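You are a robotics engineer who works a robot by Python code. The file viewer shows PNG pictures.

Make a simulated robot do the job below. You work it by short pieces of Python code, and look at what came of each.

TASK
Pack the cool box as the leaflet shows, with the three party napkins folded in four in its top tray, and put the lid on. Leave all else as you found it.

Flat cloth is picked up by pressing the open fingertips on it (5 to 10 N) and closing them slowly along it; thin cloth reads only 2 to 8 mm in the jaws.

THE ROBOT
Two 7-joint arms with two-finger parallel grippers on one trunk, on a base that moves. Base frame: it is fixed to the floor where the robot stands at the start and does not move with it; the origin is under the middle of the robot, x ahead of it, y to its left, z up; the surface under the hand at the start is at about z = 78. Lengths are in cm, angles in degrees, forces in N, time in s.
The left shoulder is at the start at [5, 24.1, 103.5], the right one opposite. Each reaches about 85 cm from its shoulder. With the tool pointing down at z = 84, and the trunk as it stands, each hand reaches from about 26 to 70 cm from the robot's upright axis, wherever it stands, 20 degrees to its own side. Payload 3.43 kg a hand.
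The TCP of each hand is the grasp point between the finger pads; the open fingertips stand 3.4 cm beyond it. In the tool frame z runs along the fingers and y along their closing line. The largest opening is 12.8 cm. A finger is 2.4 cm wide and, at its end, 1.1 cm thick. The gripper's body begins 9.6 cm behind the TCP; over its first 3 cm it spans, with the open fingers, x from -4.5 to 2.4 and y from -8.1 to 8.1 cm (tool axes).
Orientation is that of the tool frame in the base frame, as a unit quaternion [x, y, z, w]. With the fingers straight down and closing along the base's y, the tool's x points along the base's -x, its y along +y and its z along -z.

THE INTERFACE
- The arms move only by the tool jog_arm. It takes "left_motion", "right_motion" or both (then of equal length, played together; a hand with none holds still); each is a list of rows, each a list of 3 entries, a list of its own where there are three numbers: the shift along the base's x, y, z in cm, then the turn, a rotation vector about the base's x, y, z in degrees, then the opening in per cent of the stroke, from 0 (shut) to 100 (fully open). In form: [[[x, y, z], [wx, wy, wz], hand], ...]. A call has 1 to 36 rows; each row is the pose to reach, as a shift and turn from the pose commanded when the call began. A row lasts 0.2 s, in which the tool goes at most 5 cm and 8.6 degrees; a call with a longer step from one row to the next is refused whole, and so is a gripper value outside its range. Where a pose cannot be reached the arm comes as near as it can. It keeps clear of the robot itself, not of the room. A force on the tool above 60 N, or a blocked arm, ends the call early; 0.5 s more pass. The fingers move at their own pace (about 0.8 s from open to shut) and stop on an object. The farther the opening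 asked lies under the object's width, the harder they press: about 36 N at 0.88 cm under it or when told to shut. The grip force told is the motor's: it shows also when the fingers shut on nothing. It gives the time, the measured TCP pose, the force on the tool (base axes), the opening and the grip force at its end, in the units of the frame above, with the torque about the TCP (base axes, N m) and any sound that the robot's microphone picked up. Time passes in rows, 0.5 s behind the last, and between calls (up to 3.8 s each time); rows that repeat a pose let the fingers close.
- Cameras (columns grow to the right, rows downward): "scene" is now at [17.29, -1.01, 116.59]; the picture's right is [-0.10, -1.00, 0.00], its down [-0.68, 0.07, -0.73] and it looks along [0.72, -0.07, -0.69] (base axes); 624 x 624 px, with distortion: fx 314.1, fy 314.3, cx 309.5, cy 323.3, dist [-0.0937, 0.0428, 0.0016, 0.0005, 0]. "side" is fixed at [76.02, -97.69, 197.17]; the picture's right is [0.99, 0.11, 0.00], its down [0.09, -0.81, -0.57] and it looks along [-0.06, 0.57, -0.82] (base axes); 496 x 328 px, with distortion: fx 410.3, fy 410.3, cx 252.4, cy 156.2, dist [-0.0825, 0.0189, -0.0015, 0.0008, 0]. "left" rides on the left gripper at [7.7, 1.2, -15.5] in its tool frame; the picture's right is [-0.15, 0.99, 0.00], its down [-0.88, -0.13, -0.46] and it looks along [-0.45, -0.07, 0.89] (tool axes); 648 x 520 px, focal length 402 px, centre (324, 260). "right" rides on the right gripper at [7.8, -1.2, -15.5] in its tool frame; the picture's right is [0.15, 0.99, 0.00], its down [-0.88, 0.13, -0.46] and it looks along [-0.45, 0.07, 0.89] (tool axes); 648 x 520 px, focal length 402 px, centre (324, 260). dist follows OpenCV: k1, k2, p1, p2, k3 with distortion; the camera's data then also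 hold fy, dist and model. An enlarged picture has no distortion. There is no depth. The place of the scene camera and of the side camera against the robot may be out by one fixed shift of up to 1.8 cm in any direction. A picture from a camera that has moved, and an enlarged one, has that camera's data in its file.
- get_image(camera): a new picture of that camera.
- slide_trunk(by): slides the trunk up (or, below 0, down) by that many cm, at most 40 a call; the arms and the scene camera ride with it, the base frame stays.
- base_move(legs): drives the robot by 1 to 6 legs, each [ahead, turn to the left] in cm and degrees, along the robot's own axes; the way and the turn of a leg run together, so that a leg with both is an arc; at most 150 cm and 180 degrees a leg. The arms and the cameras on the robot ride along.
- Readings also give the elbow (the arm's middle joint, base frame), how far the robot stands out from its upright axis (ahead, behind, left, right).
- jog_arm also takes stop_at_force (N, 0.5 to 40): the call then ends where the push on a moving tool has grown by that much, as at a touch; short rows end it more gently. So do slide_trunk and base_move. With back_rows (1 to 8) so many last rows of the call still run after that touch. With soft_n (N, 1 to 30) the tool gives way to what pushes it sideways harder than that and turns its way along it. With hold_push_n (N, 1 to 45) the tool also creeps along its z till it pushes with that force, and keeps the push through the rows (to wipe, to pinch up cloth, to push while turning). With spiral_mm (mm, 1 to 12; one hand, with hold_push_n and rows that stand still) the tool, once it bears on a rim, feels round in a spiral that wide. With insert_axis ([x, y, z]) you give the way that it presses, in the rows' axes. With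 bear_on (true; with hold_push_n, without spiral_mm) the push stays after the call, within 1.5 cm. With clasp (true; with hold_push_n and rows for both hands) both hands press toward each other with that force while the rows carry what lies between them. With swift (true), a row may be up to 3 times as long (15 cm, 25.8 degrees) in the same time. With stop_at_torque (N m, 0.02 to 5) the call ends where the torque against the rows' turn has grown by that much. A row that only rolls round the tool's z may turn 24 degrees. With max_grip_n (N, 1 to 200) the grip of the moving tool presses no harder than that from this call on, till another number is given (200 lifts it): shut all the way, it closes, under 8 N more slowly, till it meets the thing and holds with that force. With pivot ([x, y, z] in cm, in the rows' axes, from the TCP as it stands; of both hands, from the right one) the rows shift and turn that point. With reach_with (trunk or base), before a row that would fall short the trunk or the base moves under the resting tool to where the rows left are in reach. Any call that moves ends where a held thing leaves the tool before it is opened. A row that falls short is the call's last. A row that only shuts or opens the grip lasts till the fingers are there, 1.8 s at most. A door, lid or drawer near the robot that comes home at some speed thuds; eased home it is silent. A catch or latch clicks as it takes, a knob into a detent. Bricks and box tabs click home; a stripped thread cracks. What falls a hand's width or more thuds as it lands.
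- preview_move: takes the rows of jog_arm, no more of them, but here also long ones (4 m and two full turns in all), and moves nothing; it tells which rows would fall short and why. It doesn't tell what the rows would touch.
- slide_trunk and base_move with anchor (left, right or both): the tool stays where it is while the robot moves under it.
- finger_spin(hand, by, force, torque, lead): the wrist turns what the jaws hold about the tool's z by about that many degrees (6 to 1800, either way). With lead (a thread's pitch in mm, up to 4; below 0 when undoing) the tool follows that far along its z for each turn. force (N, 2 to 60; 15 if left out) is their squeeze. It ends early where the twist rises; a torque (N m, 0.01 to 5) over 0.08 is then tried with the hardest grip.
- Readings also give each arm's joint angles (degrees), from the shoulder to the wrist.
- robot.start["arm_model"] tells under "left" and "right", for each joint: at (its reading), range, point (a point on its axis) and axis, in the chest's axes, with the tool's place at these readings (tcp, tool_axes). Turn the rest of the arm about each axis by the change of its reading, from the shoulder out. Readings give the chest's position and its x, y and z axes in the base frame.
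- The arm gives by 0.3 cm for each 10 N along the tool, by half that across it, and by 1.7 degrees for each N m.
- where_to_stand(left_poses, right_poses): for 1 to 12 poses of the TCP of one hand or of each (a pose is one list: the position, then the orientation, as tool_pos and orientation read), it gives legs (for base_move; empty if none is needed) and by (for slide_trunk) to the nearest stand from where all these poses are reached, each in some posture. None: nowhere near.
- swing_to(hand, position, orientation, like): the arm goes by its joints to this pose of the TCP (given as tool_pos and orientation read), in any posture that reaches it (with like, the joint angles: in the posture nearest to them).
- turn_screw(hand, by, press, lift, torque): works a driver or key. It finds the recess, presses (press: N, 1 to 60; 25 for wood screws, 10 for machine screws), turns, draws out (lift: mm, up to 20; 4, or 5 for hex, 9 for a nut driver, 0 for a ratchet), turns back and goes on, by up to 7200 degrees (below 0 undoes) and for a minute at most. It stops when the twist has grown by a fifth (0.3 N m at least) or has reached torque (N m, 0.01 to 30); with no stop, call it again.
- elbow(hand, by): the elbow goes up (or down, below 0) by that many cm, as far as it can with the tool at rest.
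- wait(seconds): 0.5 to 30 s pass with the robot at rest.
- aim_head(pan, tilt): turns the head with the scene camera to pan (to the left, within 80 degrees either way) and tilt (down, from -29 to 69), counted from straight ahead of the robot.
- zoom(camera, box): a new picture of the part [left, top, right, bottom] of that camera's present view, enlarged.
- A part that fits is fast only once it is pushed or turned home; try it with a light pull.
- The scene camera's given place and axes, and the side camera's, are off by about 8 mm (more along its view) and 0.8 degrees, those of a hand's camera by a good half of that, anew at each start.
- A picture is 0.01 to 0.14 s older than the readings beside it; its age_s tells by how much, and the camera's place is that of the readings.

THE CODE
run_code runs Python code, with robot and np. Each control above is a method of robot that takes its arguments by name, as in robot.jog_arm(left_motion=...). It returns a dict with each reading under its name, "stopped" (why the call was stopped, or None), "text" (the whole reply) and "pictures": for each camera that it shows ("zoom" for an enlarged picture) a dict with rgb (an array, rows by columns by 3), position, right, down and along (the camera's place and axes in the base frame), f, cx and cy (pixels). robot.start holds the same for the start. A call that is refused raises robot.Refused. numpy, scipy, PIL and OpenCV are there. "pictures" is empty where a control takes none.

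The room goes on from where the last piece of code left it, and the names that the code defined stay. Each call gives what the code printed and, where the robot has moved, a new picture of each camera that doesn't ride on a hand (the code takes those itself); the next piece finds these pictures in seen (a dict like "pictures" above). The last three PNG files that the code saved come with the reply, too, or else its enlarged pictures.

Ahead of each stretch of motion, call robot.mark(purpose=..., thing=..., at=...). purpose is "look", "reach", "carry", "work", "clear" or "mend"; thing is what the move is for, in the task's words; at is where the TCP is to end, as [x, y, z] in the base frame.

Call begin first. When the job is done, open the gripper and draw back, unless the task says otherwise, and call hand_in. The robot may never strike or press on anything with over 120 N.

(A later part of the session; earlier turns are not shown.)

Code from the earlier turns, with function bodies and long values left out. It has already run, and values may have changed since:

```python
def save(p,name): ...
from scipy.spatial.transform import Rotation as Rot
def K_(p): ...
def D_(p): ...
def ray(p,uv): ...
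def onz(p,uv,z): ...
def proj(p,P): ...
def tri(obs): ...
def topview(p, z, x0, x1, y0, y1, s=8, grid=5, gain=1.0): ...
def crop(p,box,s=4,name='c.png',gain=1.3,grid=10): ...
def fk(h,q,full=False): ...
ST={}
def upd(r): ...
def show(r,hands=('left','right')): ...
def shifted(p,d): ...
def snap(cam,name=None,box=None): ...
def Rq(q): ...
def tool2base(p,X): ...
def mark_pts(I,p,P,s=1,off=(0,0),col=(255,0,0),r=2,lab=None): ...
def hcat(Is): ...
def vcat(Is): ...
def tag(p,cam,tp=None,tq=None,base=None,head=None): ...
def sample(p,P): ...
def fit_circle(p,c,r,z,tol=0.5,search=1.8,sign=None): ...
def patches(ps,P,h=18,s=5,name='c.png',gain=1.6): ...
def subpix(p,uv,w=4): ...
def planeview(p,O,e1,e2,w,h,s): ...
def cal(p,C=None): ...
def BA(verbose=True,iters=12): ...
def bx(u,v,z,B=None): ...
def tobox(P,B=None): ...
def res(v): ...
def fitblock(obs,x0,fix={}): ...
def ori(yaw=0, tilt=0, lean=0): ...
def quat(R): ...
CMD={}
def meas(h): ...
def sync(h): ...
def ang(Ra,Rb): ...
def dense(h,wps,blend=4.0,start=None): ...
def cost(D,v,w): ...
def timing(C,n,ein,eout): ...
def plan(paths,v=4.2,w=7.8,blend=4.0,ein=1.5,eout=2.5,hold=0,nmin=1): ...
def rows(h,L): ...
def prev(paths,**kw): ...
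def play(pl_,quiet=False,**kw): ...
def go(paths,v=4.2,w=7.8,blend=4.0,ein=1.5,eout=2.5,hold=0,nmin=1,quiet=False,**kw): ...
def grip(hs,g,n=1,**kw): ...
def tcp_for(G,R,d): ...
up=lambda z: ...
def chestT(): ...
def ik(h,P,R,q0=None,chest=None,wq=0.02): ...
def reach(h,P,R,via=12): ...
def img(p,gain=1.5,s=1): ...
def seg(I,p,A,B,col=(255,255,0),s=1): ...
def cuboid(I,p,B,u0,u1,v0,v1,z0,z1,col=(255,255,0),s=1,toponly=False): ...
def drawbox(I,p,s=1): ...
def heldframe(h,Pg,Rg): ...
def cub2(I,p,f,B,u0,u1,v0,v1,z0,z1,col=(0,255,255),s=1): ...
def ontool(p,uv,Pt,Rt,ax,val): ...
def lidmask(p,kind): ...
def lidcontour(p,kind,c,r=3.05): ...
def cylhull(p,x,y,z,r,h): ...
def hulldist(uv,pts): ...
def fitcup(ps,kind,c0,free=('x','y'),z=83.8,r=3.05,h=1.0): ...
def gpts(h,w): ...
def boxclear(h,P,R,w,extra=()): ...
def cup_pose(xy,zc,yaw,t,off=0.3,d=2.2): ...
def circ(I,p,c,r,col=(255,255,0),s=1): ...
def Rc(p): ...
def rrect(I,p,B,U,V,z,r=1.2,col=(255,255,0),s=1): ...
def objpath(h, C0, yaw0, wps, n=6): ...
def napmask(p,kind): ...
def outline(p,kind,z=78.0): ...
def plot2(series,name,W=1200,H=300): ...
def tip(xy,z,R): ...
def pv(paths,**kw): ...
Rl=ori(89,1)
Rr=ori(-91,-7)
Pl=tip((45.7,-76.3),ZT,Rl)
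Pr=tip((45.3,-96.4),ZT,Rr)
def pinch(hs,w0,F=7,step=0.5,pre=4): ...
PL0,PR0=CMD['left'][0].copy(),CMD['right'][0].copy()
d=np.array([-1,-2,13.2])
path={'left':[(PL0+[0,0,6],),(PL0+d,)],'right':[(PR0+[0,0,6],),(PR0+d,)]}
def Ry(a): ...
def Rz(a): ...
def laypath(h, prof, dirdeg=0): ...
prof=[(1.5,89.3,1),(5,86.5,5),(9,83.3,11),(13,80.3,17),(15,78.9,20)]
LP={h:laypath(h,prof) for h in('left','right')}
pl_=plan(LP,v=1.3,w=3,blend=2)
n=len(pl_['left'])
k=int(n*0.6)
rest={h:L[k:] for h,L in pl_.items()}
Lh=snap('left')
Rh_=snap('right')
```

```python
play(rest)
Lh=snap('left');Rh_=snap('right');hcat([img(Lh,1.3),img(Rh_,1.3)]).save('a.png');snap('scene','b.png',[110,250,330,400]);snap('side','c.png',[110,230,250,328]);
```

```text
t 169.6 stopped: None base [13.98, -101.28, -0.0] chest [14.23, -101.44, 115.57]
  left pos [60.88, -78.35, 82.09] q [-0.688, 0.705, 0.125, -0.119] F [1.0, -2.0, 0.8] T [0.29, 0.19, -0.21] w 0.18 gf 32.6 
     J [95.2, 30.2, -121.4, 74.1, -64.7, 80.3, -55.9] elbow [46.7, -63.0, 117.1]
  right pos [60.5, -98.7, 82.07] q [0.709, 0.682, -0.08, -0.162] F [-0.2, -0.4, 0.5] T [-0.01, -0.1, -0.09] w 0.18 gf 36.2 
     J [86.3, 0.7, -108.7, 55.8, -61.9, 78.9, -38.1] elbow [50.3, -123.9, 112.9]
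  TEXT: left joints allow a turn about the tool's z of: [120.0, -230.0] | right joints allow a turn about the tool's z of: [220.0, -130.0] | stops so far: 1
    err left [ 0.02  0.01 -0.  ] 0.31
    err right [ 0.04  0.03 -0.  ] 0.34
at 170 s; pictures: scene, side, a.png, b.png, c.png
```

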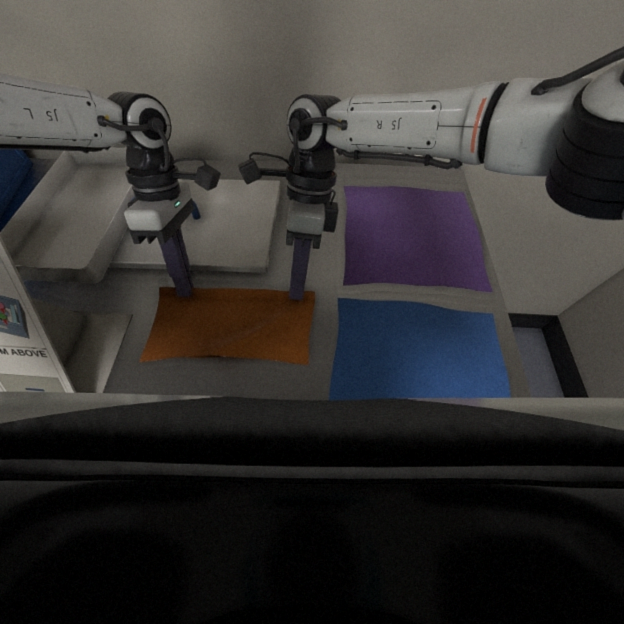

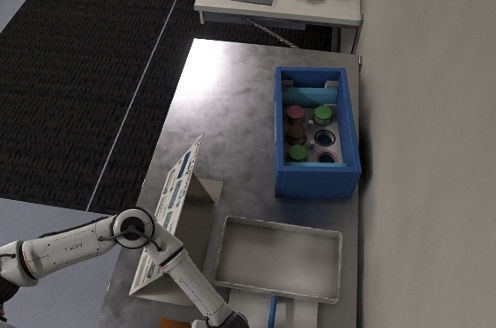

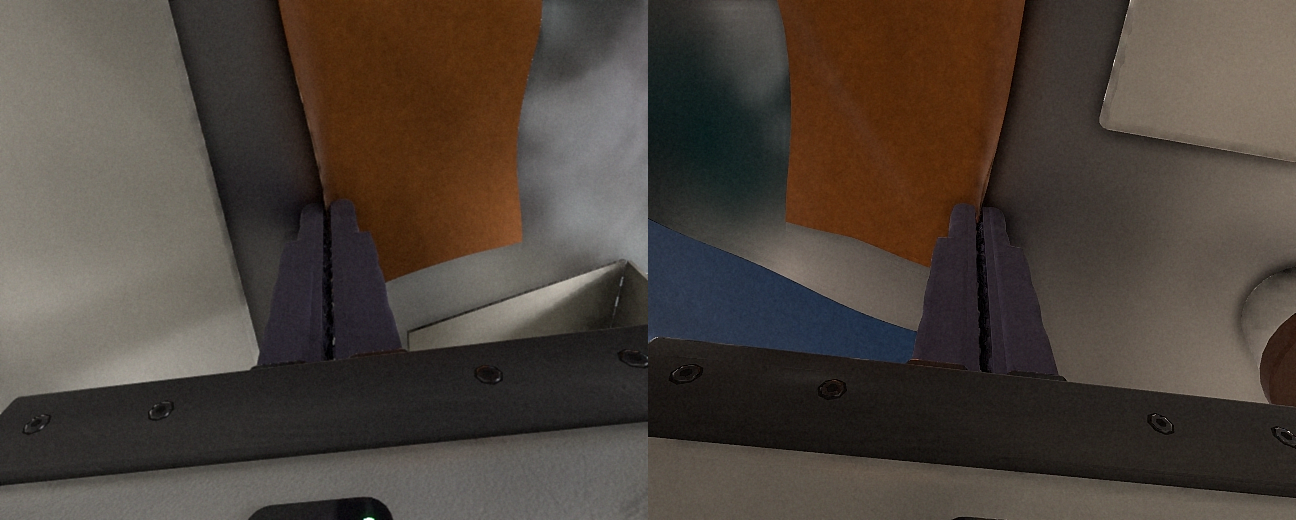

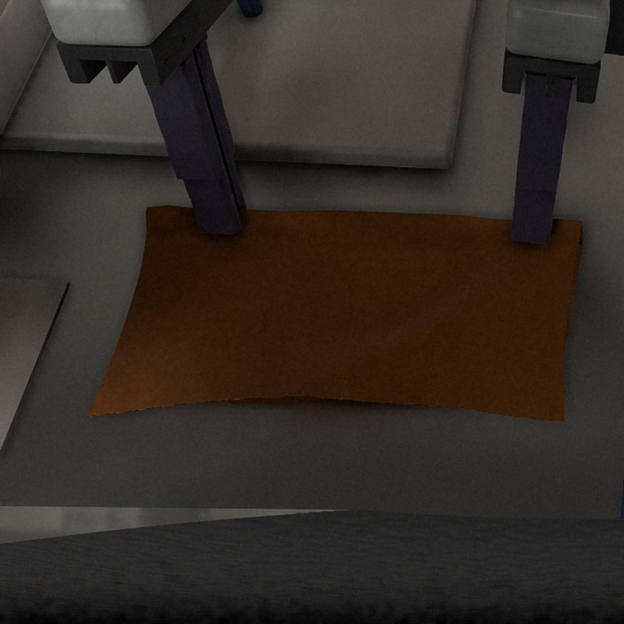

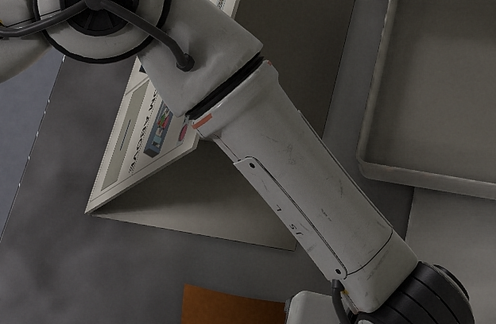

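```python
robot.mark(purpose='clear',thing='orange napkin',at=[60,-80,90])
grip(['left','right'],2.2,quiet=True)
PL0,PR0=CMD['left'][0].copy(),CMD['right'][0].copy()
path={'left':[(PL0+[2,0,5],None,2.4),([57,-84,95],ori(45,0),5),([53.5,-87.3,92],ori(0,0),6)],'right':[(PR0+[2,-1,5],None,2.4),([56,-116,96],ori(-95,-5),4),([50,-126,100],ori(-97,-5),4)]}
prev(path,blend=2);go(path,blend=2)
Lh=snap('left','a.png');Zs=snap('scene','b.png',[110,250,330,400])
topview(cal(Lh),78.2,40,66,-106,-68,s=28,grid=1,gain=1.6).save('c.png')
```

```text
15 rows: every row is in reach
t 173.5 stopped: None base [13.98, -101.28, -0.0] chest [14.24, -101.44, 115.6]
  left pos [53.61, -87.28, 91.99] q [-0.001, 1.0, 0.001, -0.002] F [1.7, 0.8, 0.1] T [-0.08, 0.24, -0.04] w 6.0 gf 0.1 
     J [108.7, 37.1, -111.7, 115.4, -80.4, 74.8, -106.0] elbow [43.7, -60.0, 123.2]
  right pos [49.96, -126.01, 100.01] q [0.749, 0.661, 0.036, -0.03] F [1.1, 0.6, -0.4] T [-0.07, 0.22, -0.07] w 3.99 gf 0.1 
     J [122.6, 65.1, -110.5, 125.7, -71.7, 85.0, -24.3] elbow [32.3, -152.8, 122.9]
  TEXT: left joints allow a turn about the tool's z of: [60.0, -290.0] | right joints allow a turn about the tool's z of: [200.0, -150.0] | stops so far: 1
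    err left [ 0.11  0.02 -0.01] 0.28
    err right [-0.04 -0.01  0.01] 0.43
at 174 s; pictures: scene, side, a.png, b.png, c.png
```

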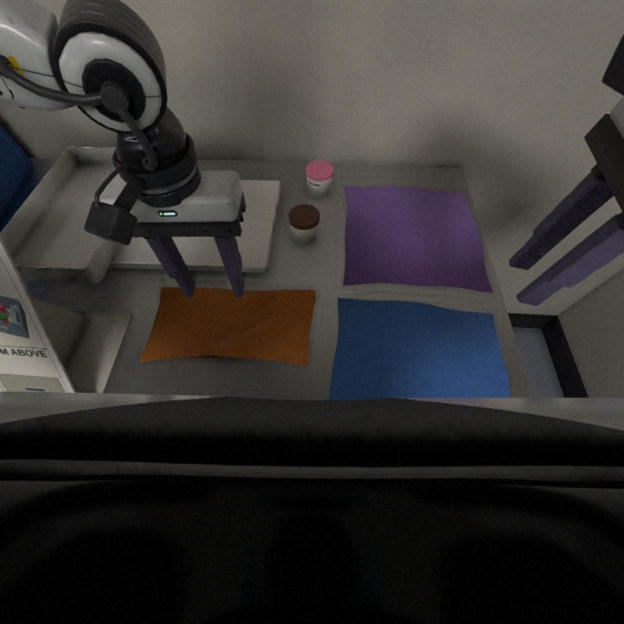

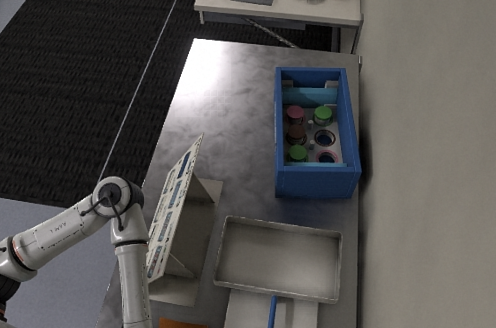

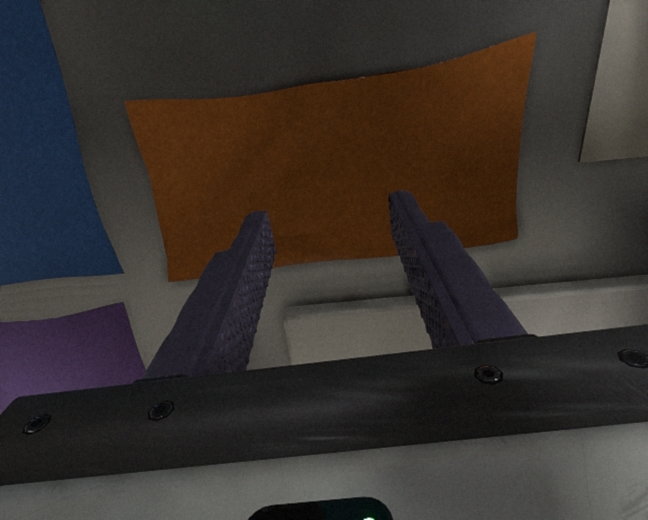

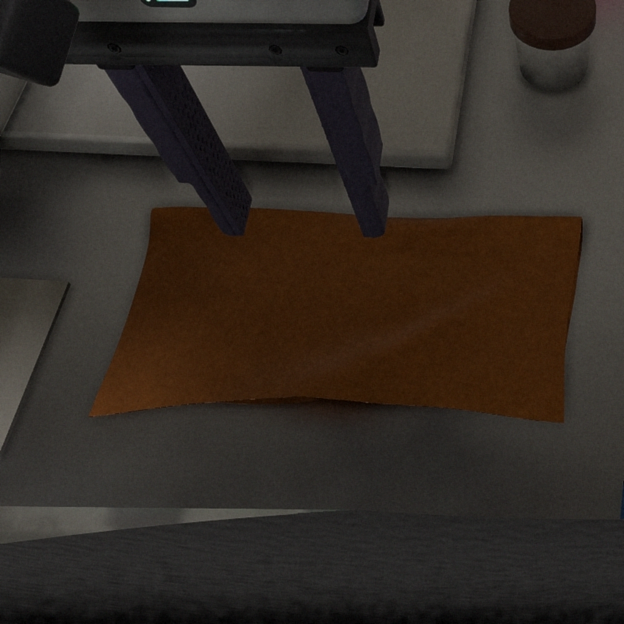

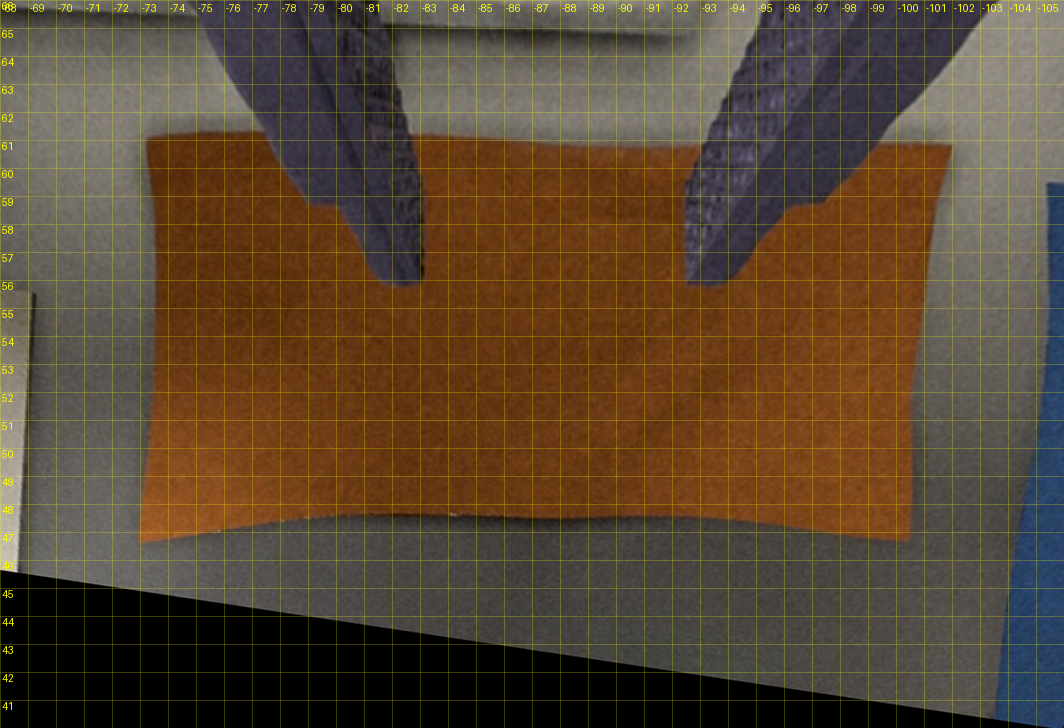

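```python
R2f=ori(-2,0);P2=tip((54.2,-87.1),78.2,R2f)
robot.mark(purpose='work',thing='orange napkin',at=P2.round(1).tolist())
go({'left':[(P2+up(0.5),R2f,5.0)]},v=2.8,quiet=True)
r=pinch(['left'],5.0,F=8,step=0.6,pre=3)
Lh=snap('left','a.png');Zs=snap('scene','b.png',[110,250,330,400])
```

```text
t 179.3 stopped: None base [13.98, -101.28, -0.0] chest [14.2, -101.46, 115.61]
  left pos [54.29, -87.16, 81.54] q [0.016, 1.0, 0.001, 0.003] F [1.9, 0.4, 6.9] T [-0.09, 0.3, 0.01] w 0.27 gf 35.6 
     J [97.1, 33.8, -118.7, 110.8, -93.6, 64.9, -105.7] elbow [45.7, -61.4, 118.0]
  TEXT: left joints allow a turn about the tool's z of: [60.0, -280.0] | stops so far: 1
    err left [0. 0. 0.] 0.0
at 179 s; pictures: scene, side, a.png, b.png
```

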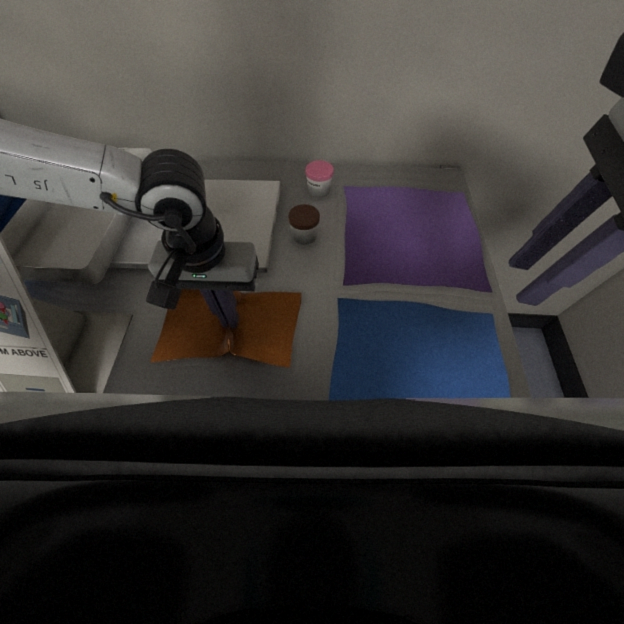

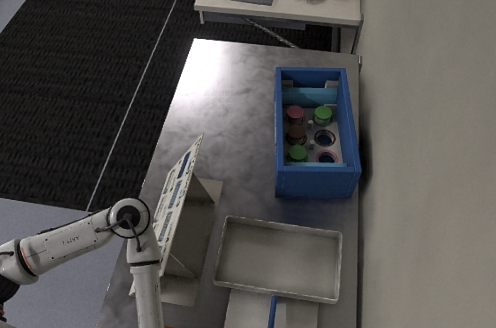

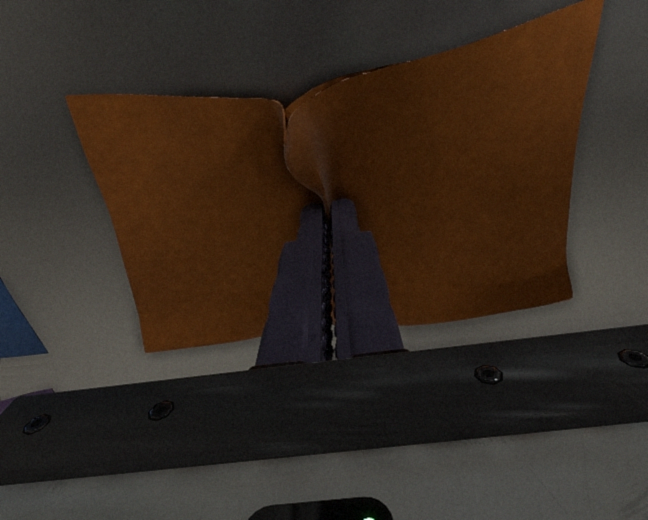

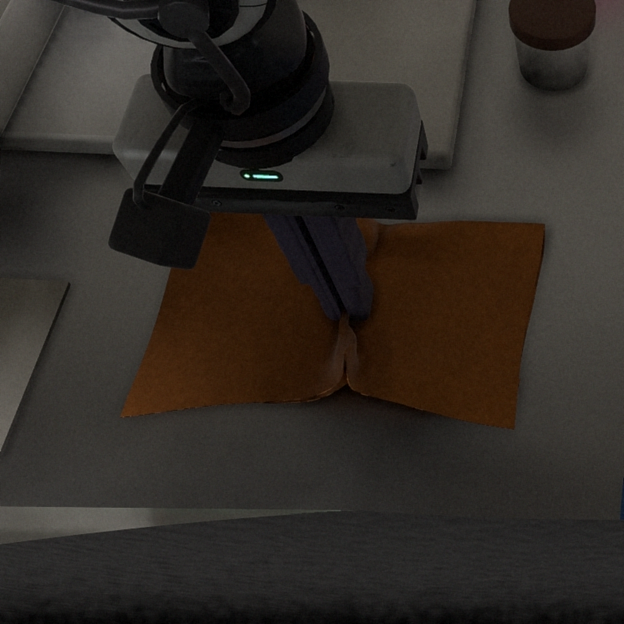

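```python
robot.mark(purpose='carry',thing='orange napkin',at=[75,-54,103])
PL0=CMD['left'][0].copy()
go({'left':[(PL0+[0,0,17],)]},v=1.8)
sync('left')
Lh=snap('left','a.png');Zs=snap('scene','b.png',[100,230,320,400]);snap('side','c.png',[110,230,250,328]);
```

```text
t 181.8 stopped: None base [13.98, -101.28, -0.0] chest [14.24, -101.44, 115.5]
  left pos [54.19, -87.06, 98.2] q [0.016, 1.0, 0.002, 0.002] F [0.3, -0.6, -1.7] T [0.1, -0.02, -0.18] w 0.27 gf 35.3 
     J [114.3, 38.0, -106.5, 113.2, -73.1, 81.9, -110.8] elbow [42.6, -59.6, 125.5]
  TEXT: left joints allow a turn about the tool's z of: [60.0, -300.0] | stops so far: 1
    err left [-0.1   0.1  -0.34] 0.16
at 182 s; pictures: scene, side, a.png, b.png, c.png
```

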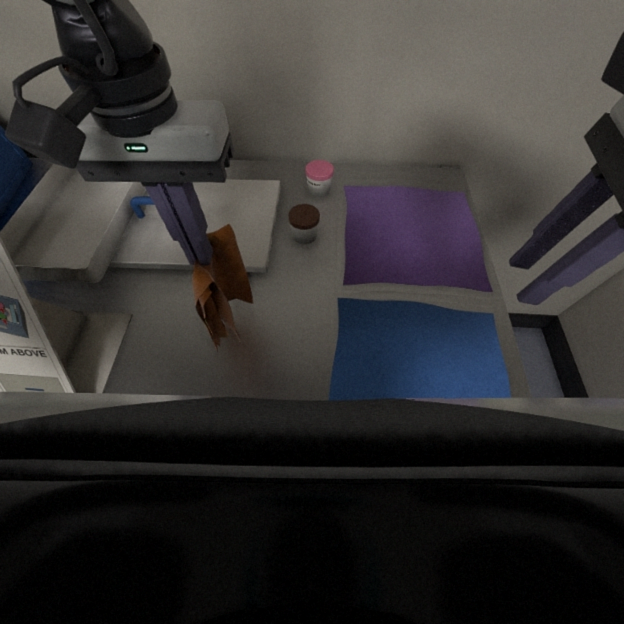

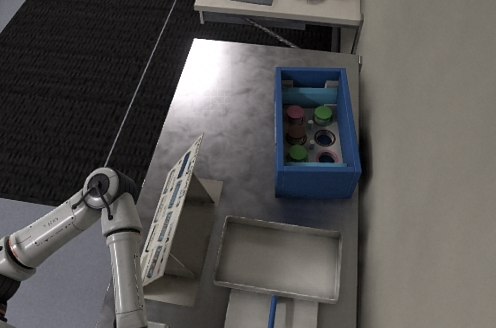

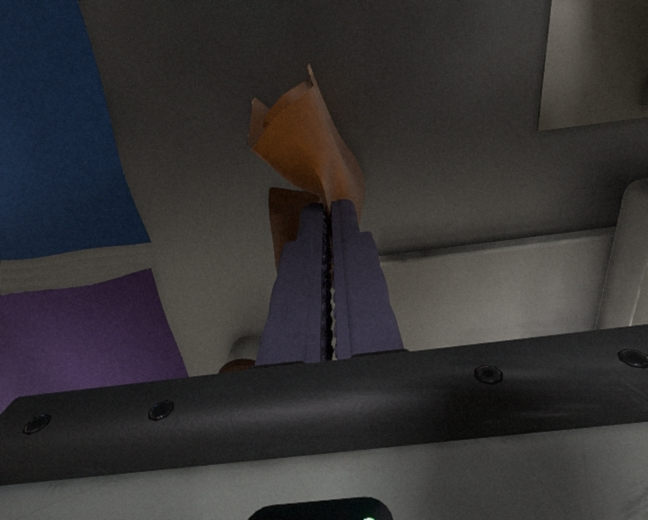

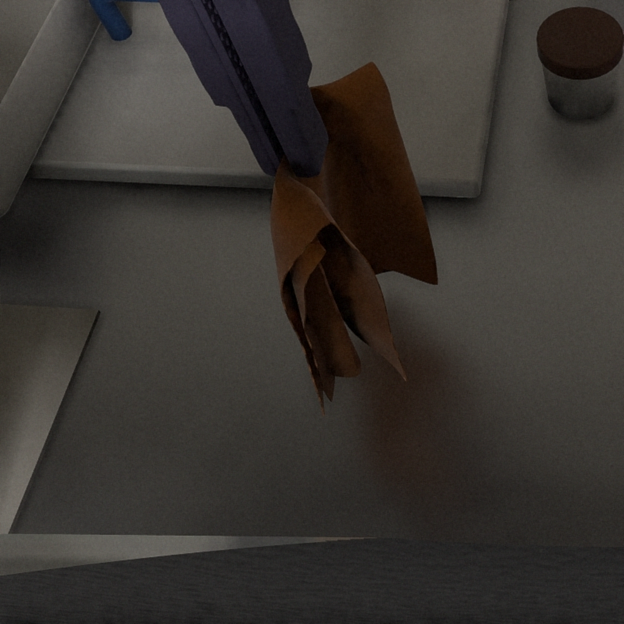

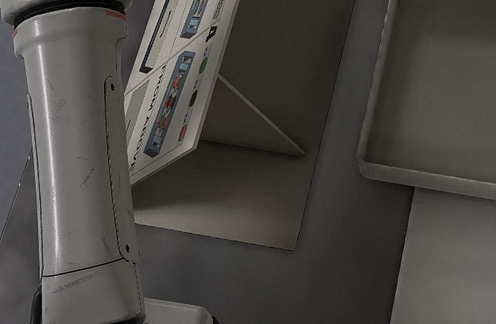

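```python
r=show(robot.slide_trunk(by=6));sync('left');sync('right')
TP=dict(cx=78.25,cy=-53.45,yaw=87.2,U=10.1,V=17.4,zt=84.85)
ax=Rz(-2.8)[:,0]
def traypose(s,z,lean,yaw=87.2,dy=0):
    # s: along the tray from its centre (ahead positive); lean>0: fingers point ahead
    R=Rz(-2.8)@Ry(-lean)@Rz(2.8)@ori(yaw,0);return (tip((np.array([TP['cx'],TP['cy'],0])+ax*s+Rz(-2.8)[:,1]*dy)[:2],z,R),R)
def elbowcheck(h,P,R,sw):
    c,A=chestT();S=c+A@np.array([5,24.12 if h=='left' else -24.12,0]);W=P-23.6*R[:,2];d=np.linalg.norm(W-S);n=(W-S)/d
    a=(31.07**2-30.06**2+d*d)/(2*d);rad=np.sqrt(max(31.07**2-a*a,0));u=np.array([0,0,1.])-n*n[2];u/=np.linalg.norm(u);o=np.cross(u,n)*(1 if h=='left' else -1)
    E=S+a*n+rad*(np.sin(np.radians(sw))*u+np.cos(np.radians(sw))*o)
    L3=np.linspace([53.9,-26.7,104.2],[51.4,-68.6,104.3],80)
    f=lambda a,b:np.linalg.norm(np.linspace(a,b,30)[:,None]-L3[None],axis=2).min().round(1)
    return 'd %.1f'%d,'fore',f(E,W),'upper',f(S,E),'hand',f(W,P)
def swivel(h):
    c,A=chestT();S=c+A@np.array([5,24.12 if h=='left' else -24.12,0]);P,R=meas(h);W=P-23.6*R[:,2];n=(W-S)/np.linalg.norm(W-S);E=np.array(ST[h+'_elbow'])-S
    u=np.array([0,0,1.])-n*n[2];u/=np.linalg.norm(u);o=np.cross(u,n)*(1 if h=='left' else -1);return round(float(np.degrees(np.arctan2(E@u,E@o))),1)
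print('swivel',swivel('left'))
lay1=[(11.0,94.2,40),(9.8,91.3,38),(7,88.3,35),(3.5,85,30),(0.3,82.6,26),(-1,81.9,24)]
for s,z,l in lay1: print(s,*elbowcheck('left',*traypose(s,z,l),15),*elbowcheck('left',*traypose(s,z,l),30)[1:3])
Rm=Ry(-14)@ori(40,0)
carry=[(tip((68,-76),100.5,Rm),Rm),traypose(8,100,37),traypose(*lay1[0])]
prev({'left':carry+[traypose(*a) for a in lay1[1:]]})
```

```text
t 184.6 stopped: None base [13.98, -101.28, -0.0] chest [14.26, -101.44, 121.54]
  left pos [54.2, -87.05, 104.15] q [0.016, 1.0, 0.002, 0.001] F [0.8, 0.9, -2.1] T [-0.22, 0.07, -0.09] w 0.27 gf 35.8 
     J [114.5, 37.9, -107.0, 113.3, -73.0, 81.5, -110.9] elbow [42.6, -59.6, 131.7]
  right pos [50.01, -125.98, 105.87] q [0.75, 0.66, 0.035, -0.031] F [0.1, -0.9, -0.2] T [0.19, -0.07, -0.08] w 3.99 gf 0.1 
     J [123.6, 64.7, -111.9, 125.6, -71.4, 84.4, -24.4] elbow [32.4, -152.7, 129.2]
  TEXT: stops so far: 1
swivel 16.7
11.0 d 58.4 fore 14.1 upper 18.8 hand 22.2 fore 15.4
9.8 d 58.3 fore 12.4 upper 17.9 hand 20.8 fore 13.7
7 d 57.2 fore 10.7 upper 18.2 hand 18.5 fore 12.0
3.5 d 56.4 fore 8.9 upper 18.4 hand 16.4 fore 10.3
0.3 d 55.5 fore 7.4 upper 18.9 hand 14.6 fore 8.8
-1 d 55.2 fore 7.1 upper 19.2 hand 14.1 fore 8.4
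19 rows: every row is in reach
at 185 s; pictures: scene, side
```

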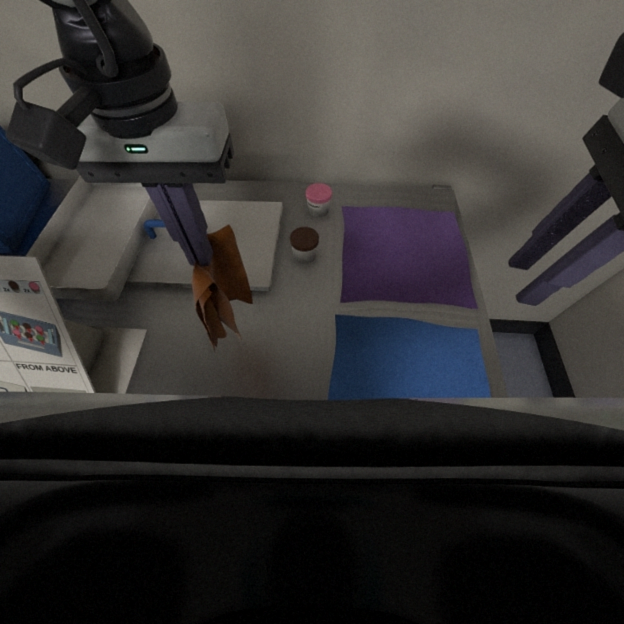

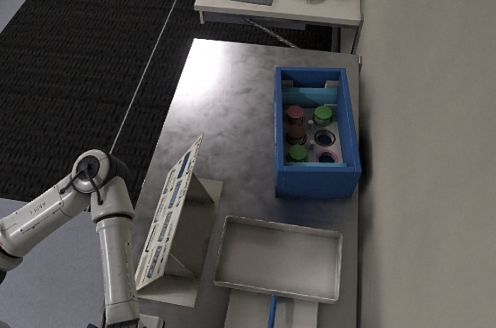

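```python
robot.mark(purpose='carry',thing='orange napkin',at=traypose(*lay1[0])[0].round(1).tolist())
go({'left':carry},v=3.0,w=6,eout=4)
print('swivel',swivel('left'))
for s,z,l in [(-1,81.9,24),(-1,81.9,18),(-1,81.9,14),(-5,82.2,12),(-5,82.2,6),(-9,82.2,5),(-9,82.2,0)]: print(s,l,*elbowcheck('left',*traypose(s,z,l),20))
Lh=snap('left','a.png');Zs=snap('scene','b.png',[20,110,200,310]);snap('side','c.png',[200,190,380,320]);
```

```text
t 189.1 stopped: None base [13.98, -101.28, -0.0] chest [14.24, -101.44, 121.49]
  left pos [87.1, -53.87, 96.88] q [-0.646, 0.681, -0.25, 0.237] F [1.4, -0.9, 1.4] T [0.0, 0.15, 0.15] w 0.24 gf 35.6 
     J [87.2, 44.5, -101.5, 41.8, -74.4, 39.7, -100.2] elbow [42.5, -56.9, 120.0]
  TEXT: left joints allow a turn about the tool's z of: [70.0, -280.0] | stops so far: 1
    err left [0.05 0.01 0.08] 0.38
swivel 12.2
-1 24 d 55.2 fore 7.5 upper 19.6 hand 14.1
-1 18 d 57.1 fore 8.9 upper 17.8 hand 16.9
-1 14 d 58.6 fore 9.5 upper 16.4 hand 18.8
-5 12 d 55.8 fore 9.4 upper 19.5 hand 15.9
-5 6 d 58.1 fore 10.2 upper 17.3 hand 18.5
-9 5 d 55.1 fore 9.6 upper 20.5 hand 14.9
-9 0 d 57.1 fore 10.2 upper 18.5 hand 16.9
at 190 s; pictures: scene, side, a.png, b.png, c.png
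```

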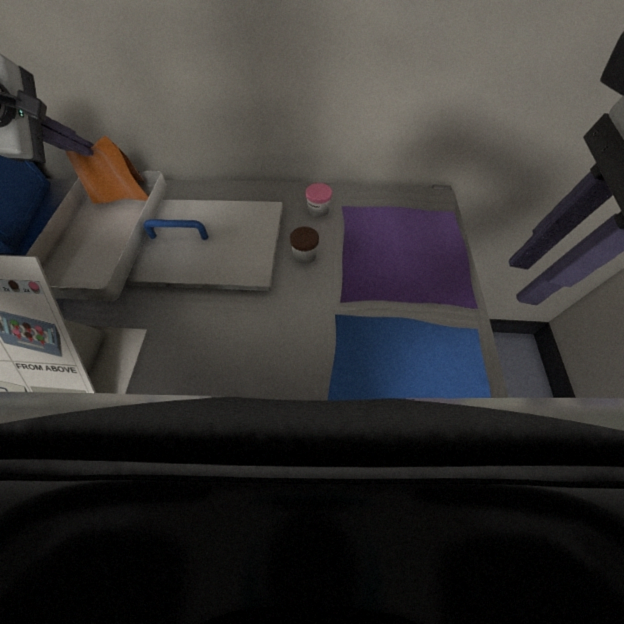

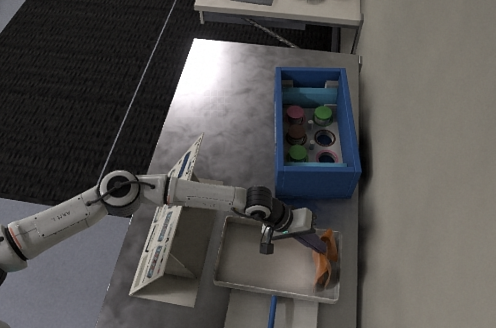

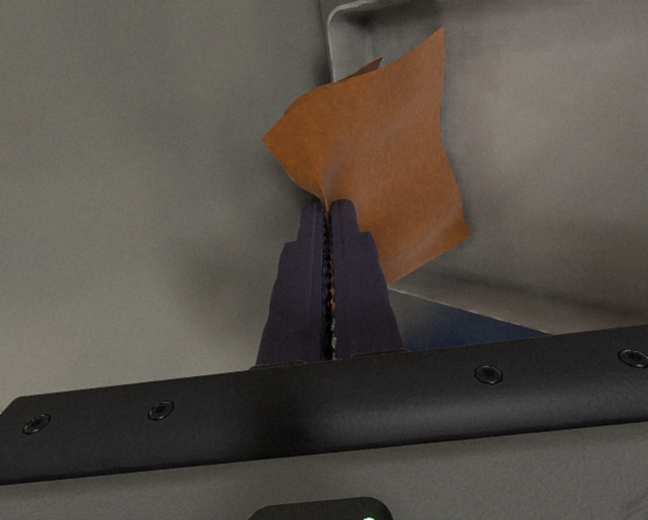

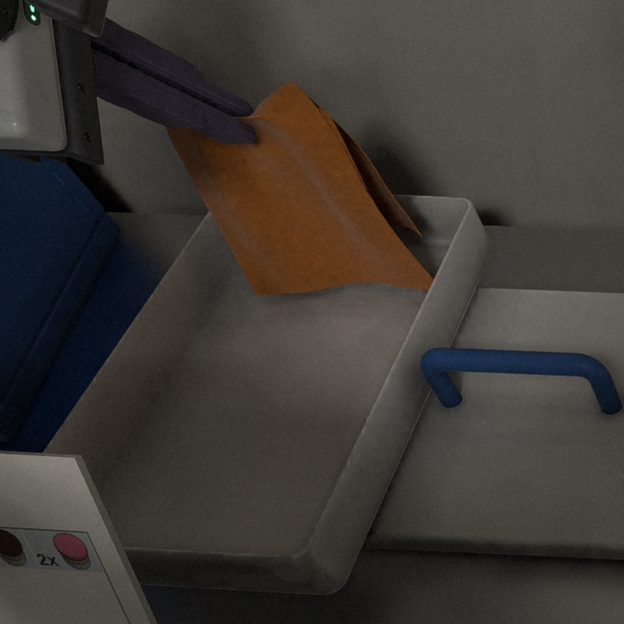

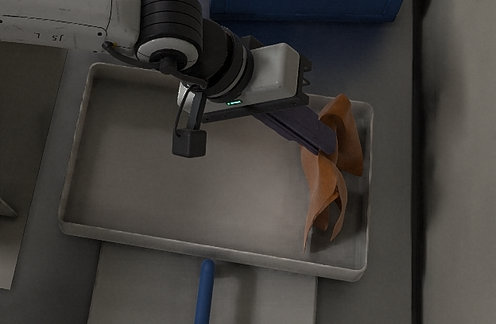

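```python
lay1=[(9,92.4,37),(6,90,32),(3,87.3,26),(0.3,84.5,21),(-1.5,82.6,17),(-2.3,81.9,16)]
for s,z,l in lay1: print(s,*elbowcheck('left',*traypose(s,z,l),12))
path={'left':[traypose(*a,dy=0.3) for a in lay1]}
robot.mark(purpose='work',thing='orange napkin',at=path['left'][-1][0].round(1).tolist())
go(path,v=1.3,w=3,blend=1.5)
print('swivel',swivel('left'))
Lh=snap('left','a.png');Zs=snap('scene','b.png',[20,130,200,310]);snap('side','c.png',[200,190,380,320]);
```

```text
9 d 57.8 fore 13.1 upper 18.7 hand 21.0
6 d 57.0 fore 12.3 upper 19.0 hand 19.6
3 d 56.7 fore 11.2 upper 18.8 hand 18.6
0.3 d 56.6 fore 9.7 upper 18.3 hand 17.4
-1.5 d 56.9 fore 8.8 upper 17.6 hand 17.0
-2.3 d 56.7 fore 8.3 upper 17.6 hand 16.6
t 192.8 stopped: None base [13.98, -101.28, -0.0] chest [14.23, -101.44, 121.82]
  left pos [75.11, -53.01, 85.24] q [-0.681, 0.718, -0.105, 0.099] F [1.9, -0.7, 1.8] T [0.26, 0.13, 0.07] w 0.24 gf 36.2 
     J [83.3, 49.2, -109.9, 50.5, -75.5, 51.6, -94.6] elbow [40.4, -54.9, 118.6]
  TEXT: left joints allow a turn about the tool's z of: [80.0, -270.0] | stops so far: 1
    err left [ 0.08 -0.02  0.07] 0.64
swivel 20.9
at 193 s; pictures: scene, side, a.png, b.png, c.png
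```

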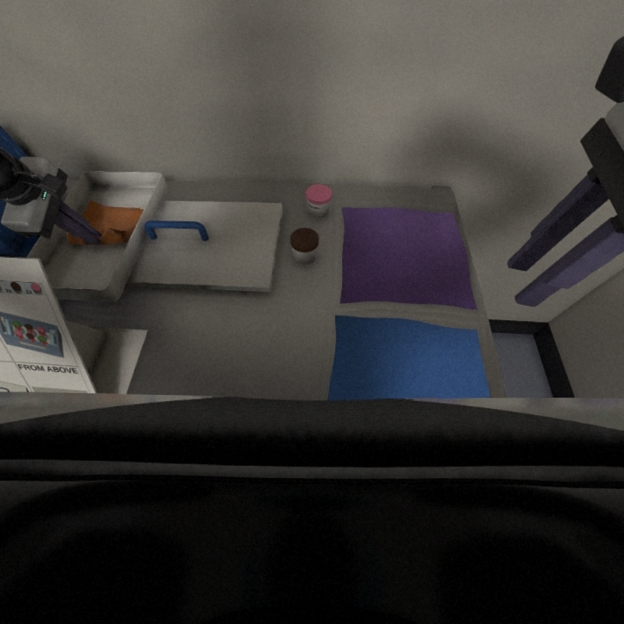

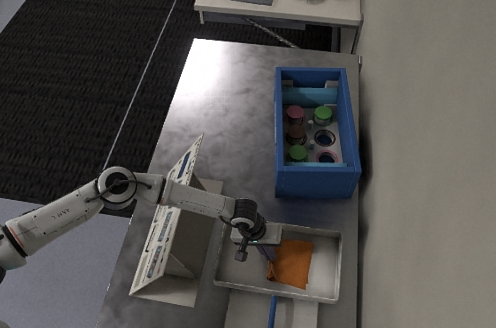

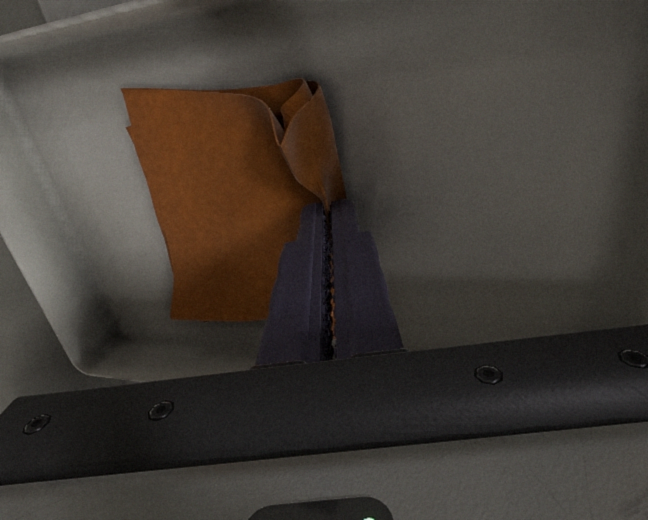

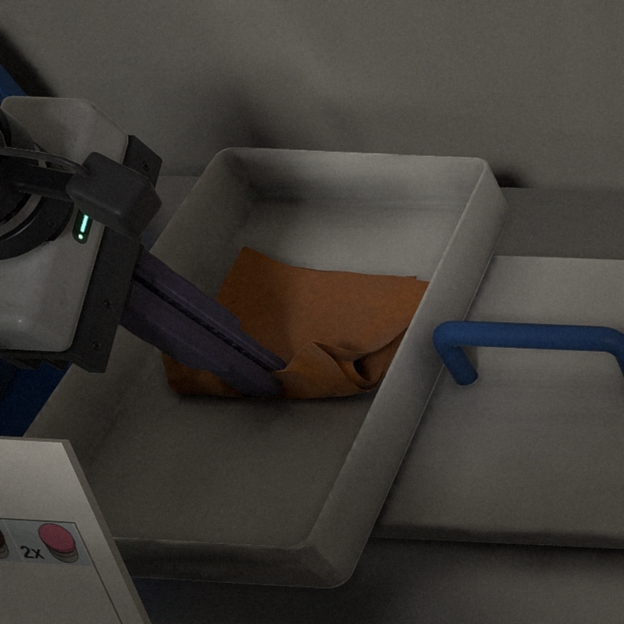

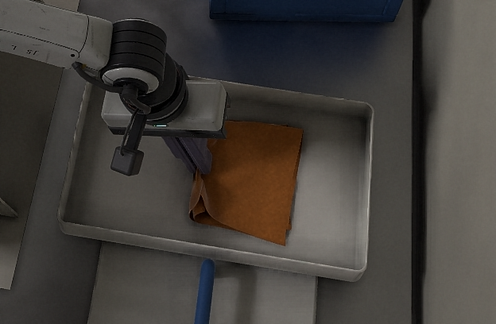

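```python
robot.mark(purpose='clear',thing='orange napkin',at=(CMD['left'][0]+up(10)).round(1).tolist())
grip('left',3.0,quiet=True)
Lh=snap('left','a.png');Zs=snap('scene','b.png',[40,170,170,280]);snap('side','c.png',[235,220,345,300]);
```

```text
at 194 s; pictures: scene, side, a.png, b.png, c.png
```

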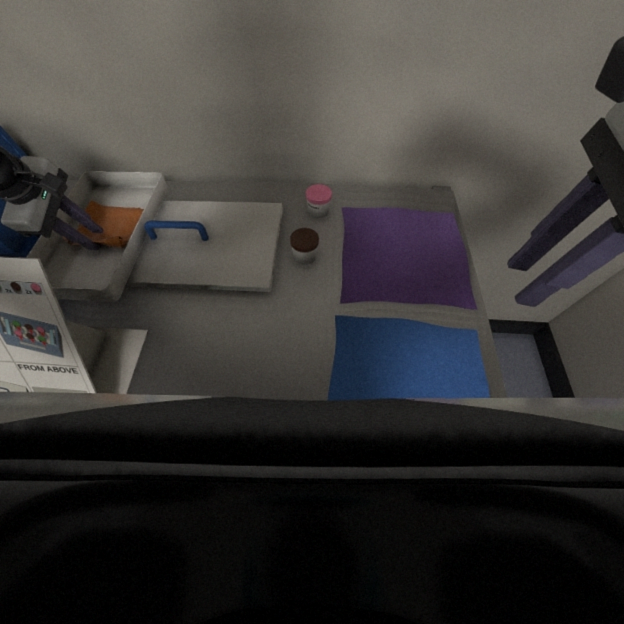

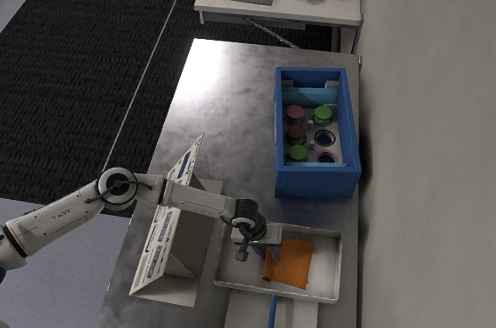

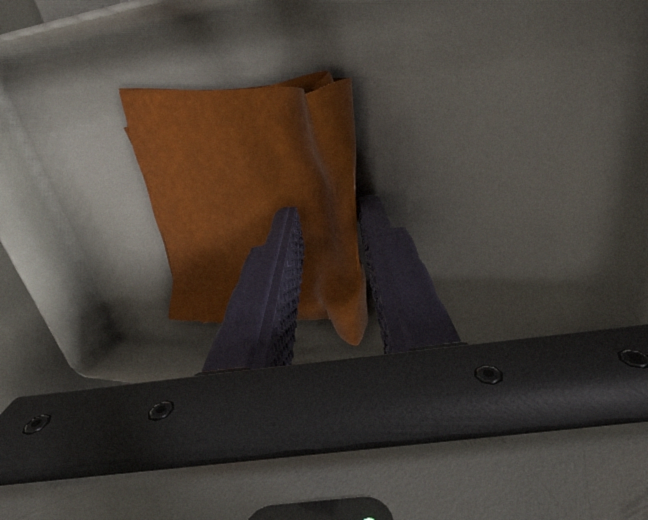

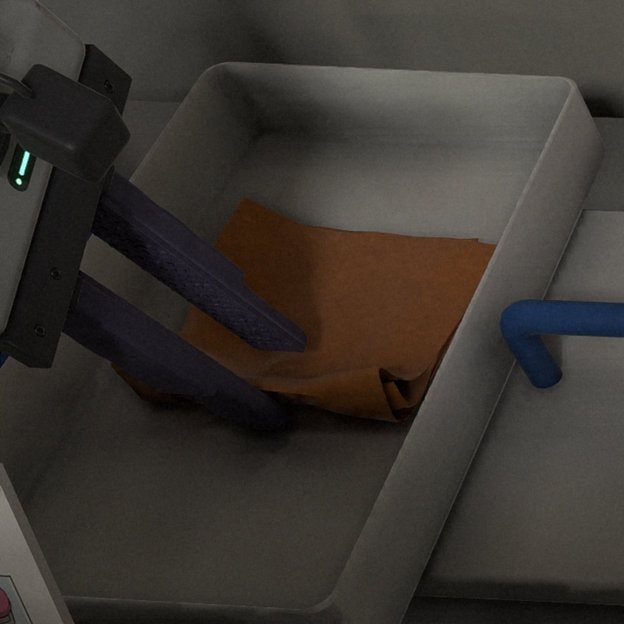

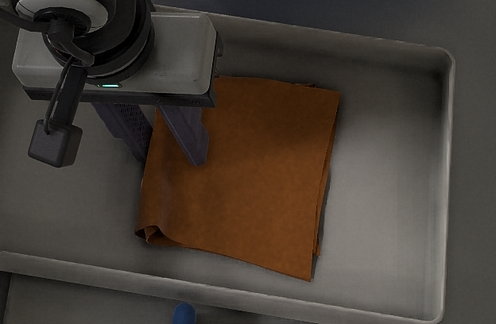

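```python
BY=-6.3;BC=np.array([44.3,-118.3]);bv=Rz(BY)[:2,1]
Rl=ori(90+BY,-4);Rr=ori(-90+BY,-4);Pl=tip(BC+10.2*bv,78.1,Rl);Pr=tip(BC-10.2*bv,78.1,Rr)
Rm=Ry(-4)@ori(86,-1)
path={'left':[traypose(-4.2,83.0,11,dy=0.3)+(3.2,),traypose(-5,92,9,dy=-1)+(4,),(tip((64,-80),98,Rm),Rm,4),(Pl+[0,1,15],Rl,4.0),(Pl+up(10),)],'right':[(Pr+[0,-1.5,20],Rr,4.0),(Pr+up(10),)]}
prev(path,blend=2.5);print(pv({'left':path['left']+[(Pl,)],'right':path['right']+[(Pr,)]}))
robot.mark(purpose='reach',thing='blue napkin',at=Pl.round(1).tolist())
go(path,blend=2.5,ein=3)
Lh=snap('left');Rh_=snap('right');snap('side','c.png',[235,220,345,300])
hcat([topview(cal(p),78,24,64,-138,-98,s=16,grid=2,gain=1.5) for p in(Lh,Rh_)]).save('a.png')
```

```text
20 rows: every row is in reach
(15, 'every row is in reach')
t 198.3 stopped: None base [13.98, -101.28, -0.0] chest [14.25, -101.44, 121.5]
  left pos [45.49, -107.97, 91.46] q [-0.667, 0.744, -0.025, -0.025] F [1.0, -1.3, 1.3] T [0.27, 0.16, 0.11] w 3.96 gf 0.1 
     J [100.8, 0.2, -111.2, 106.2, -85.6, 62.9, 6.8] elbow [49.7, -78.9, 126.6]
  right pos [43.15, -128.69, 91.59] q [0.744, 0.667, 0.025, -0.023] F [0.0, 0.5, -0.4] T [-0.14, -0.01, 0.02] w 3.99 gf 0.0 
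     J [106.4, 76.8, -123.7, 139.4, -99.7, 72.1, -20.9] elbow [28.2, -155.3, 122.9]
  TEXT: left joints allow a turn about the tool's z of: [170.0, -170.0] | right joints allow a turn about the tool's z of: [190.0, -150.0] | stops so far: 1
    err left [ 0.04 -0.04 -0.03] 0.23
    err right [-0.   -0.02  0.1 ] 0.13
at 198 s; pictures: scene, side, c.png, a.png
```

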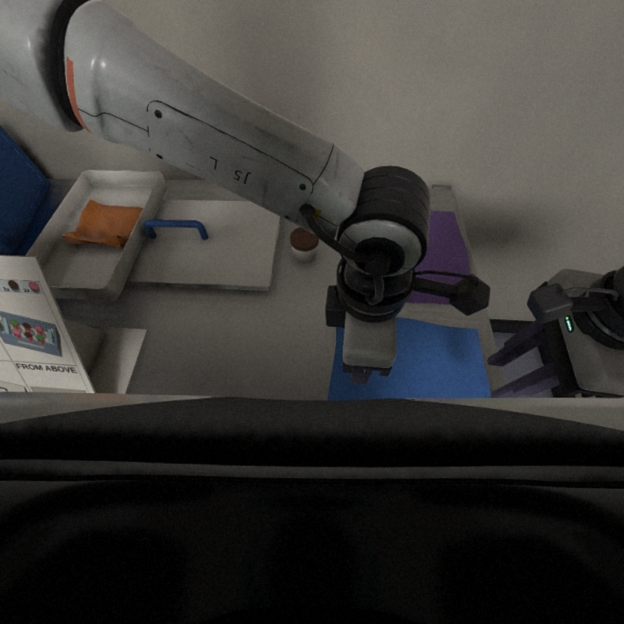

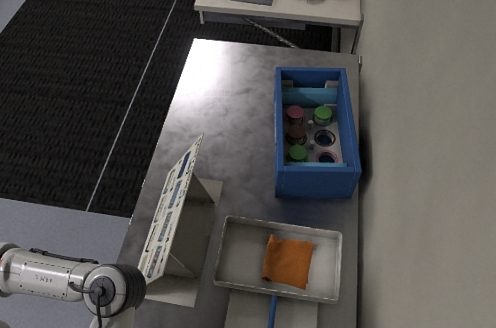

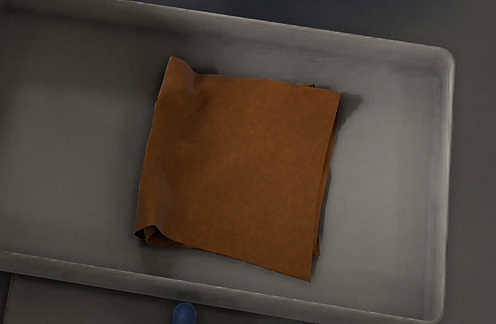

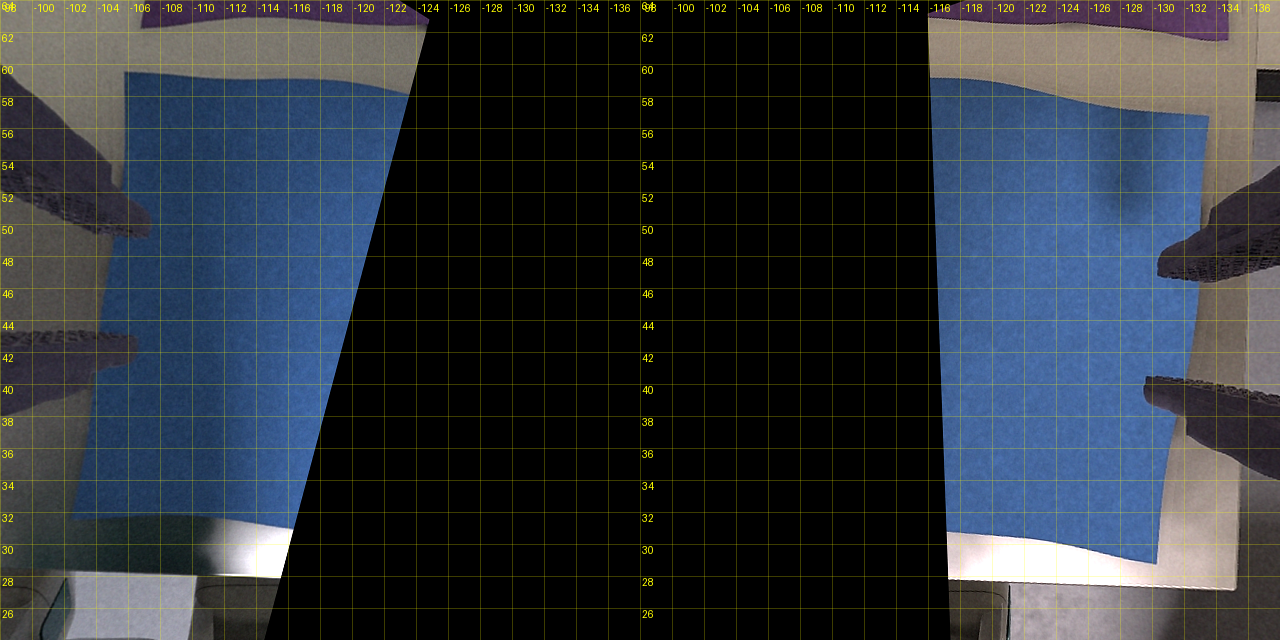

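```python
Pl=tip((45.55,-108.15),78.1,Rl);Pr=tip((43.3,-128.45),78.1,Rr)
go({'left':[(Pl+up(0.45),Rl,4.0)],'right':[(Pr+up(0.45),Rr,4.0)]},v=2.8,quiet=True)
robot.mark(purpose='work',thing='blue napkin',at=Pl.round(1).tolist())
r=pinch(['left','right'],4.0,step=0.7,pre=3)
def pairpath(C1,dyaw,lift,z1):
    Ps={h:CMD[h][0].copy() for h in('left','right')};C=(Ps['left']+Ps['right'])/2;out={}
    for h in Ps:
        out[h]=[(Ps[h]+up(lift),)]
        for t in(0.25,0.5,0.75,1):
            A=Rz(dyaw*t);c=C+t*(np.array([C1[0],C1[1],C[2]])-C);out[h].append((c+A@(Ps[h]-C)+up(lift+t*(z1-lift)),A@CMD[h][1]))
    return out
if all(0.1<ST[h+'_gripper_width']<0.5 for h in('left','right')):
    Lh=snap('left');Rh_=snap('right');hcat([img(Lh,1.3),img(Rh_,1.3)]).save('b.png')
    path=pairpath((44,-101),6.3,14.5,14.0);prev(path,blend=2.5)
    go(path,v=2.2,blend=2.5,eout=4);sync('left');sync('right')
    Lh=snap('left');Rh_=snap('right');hcat([img(Lh,1.3),img(Rh_,1.3)]).save('a.png');snap('scene','c.png',[190,270,440,410]);
```

```text
t 207.3 stopped: None base [13.98, -101.28, -0.0] chest [14.18, -101.39, 121.52]
  left pos [45.57, -108.03, 81.56] q [-0.668, 0.744, -0.025, -0.024] F [1.4, 0.1, 7.3] T [0.17, 0.11, 0.04] w 0.0 gf 28.3 
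     J [90.4, -4.1, -121.4, 98.9, -95.9, 55.1, 8.3] elbow [49.9, -81.1, 120.7]
  right pos [43.22, -128.58, 81.58] q [0.744, 0.667, 0.027, -0.022] F [0.2, -0.4, 8.1] T [0.22, 0.01, -0.06] w 0.21 gf 6.3 
     J [85.5, 70.0, -123.8, 130.5, -117.1, 59.3, -16.1] elbow [31.5, -154.0, 119.49]
  TEXT: left joints allow a turn about the tool's z of: [180.0, -200.0] | right joints allow a turn about the tool's z of: [190.0, -160.0] | stops so far: 1
    err left [0. 0. 0.] 0.0
    err right [0. 0. 0.] 0.0
at 207 s; pictures: scene, side
```

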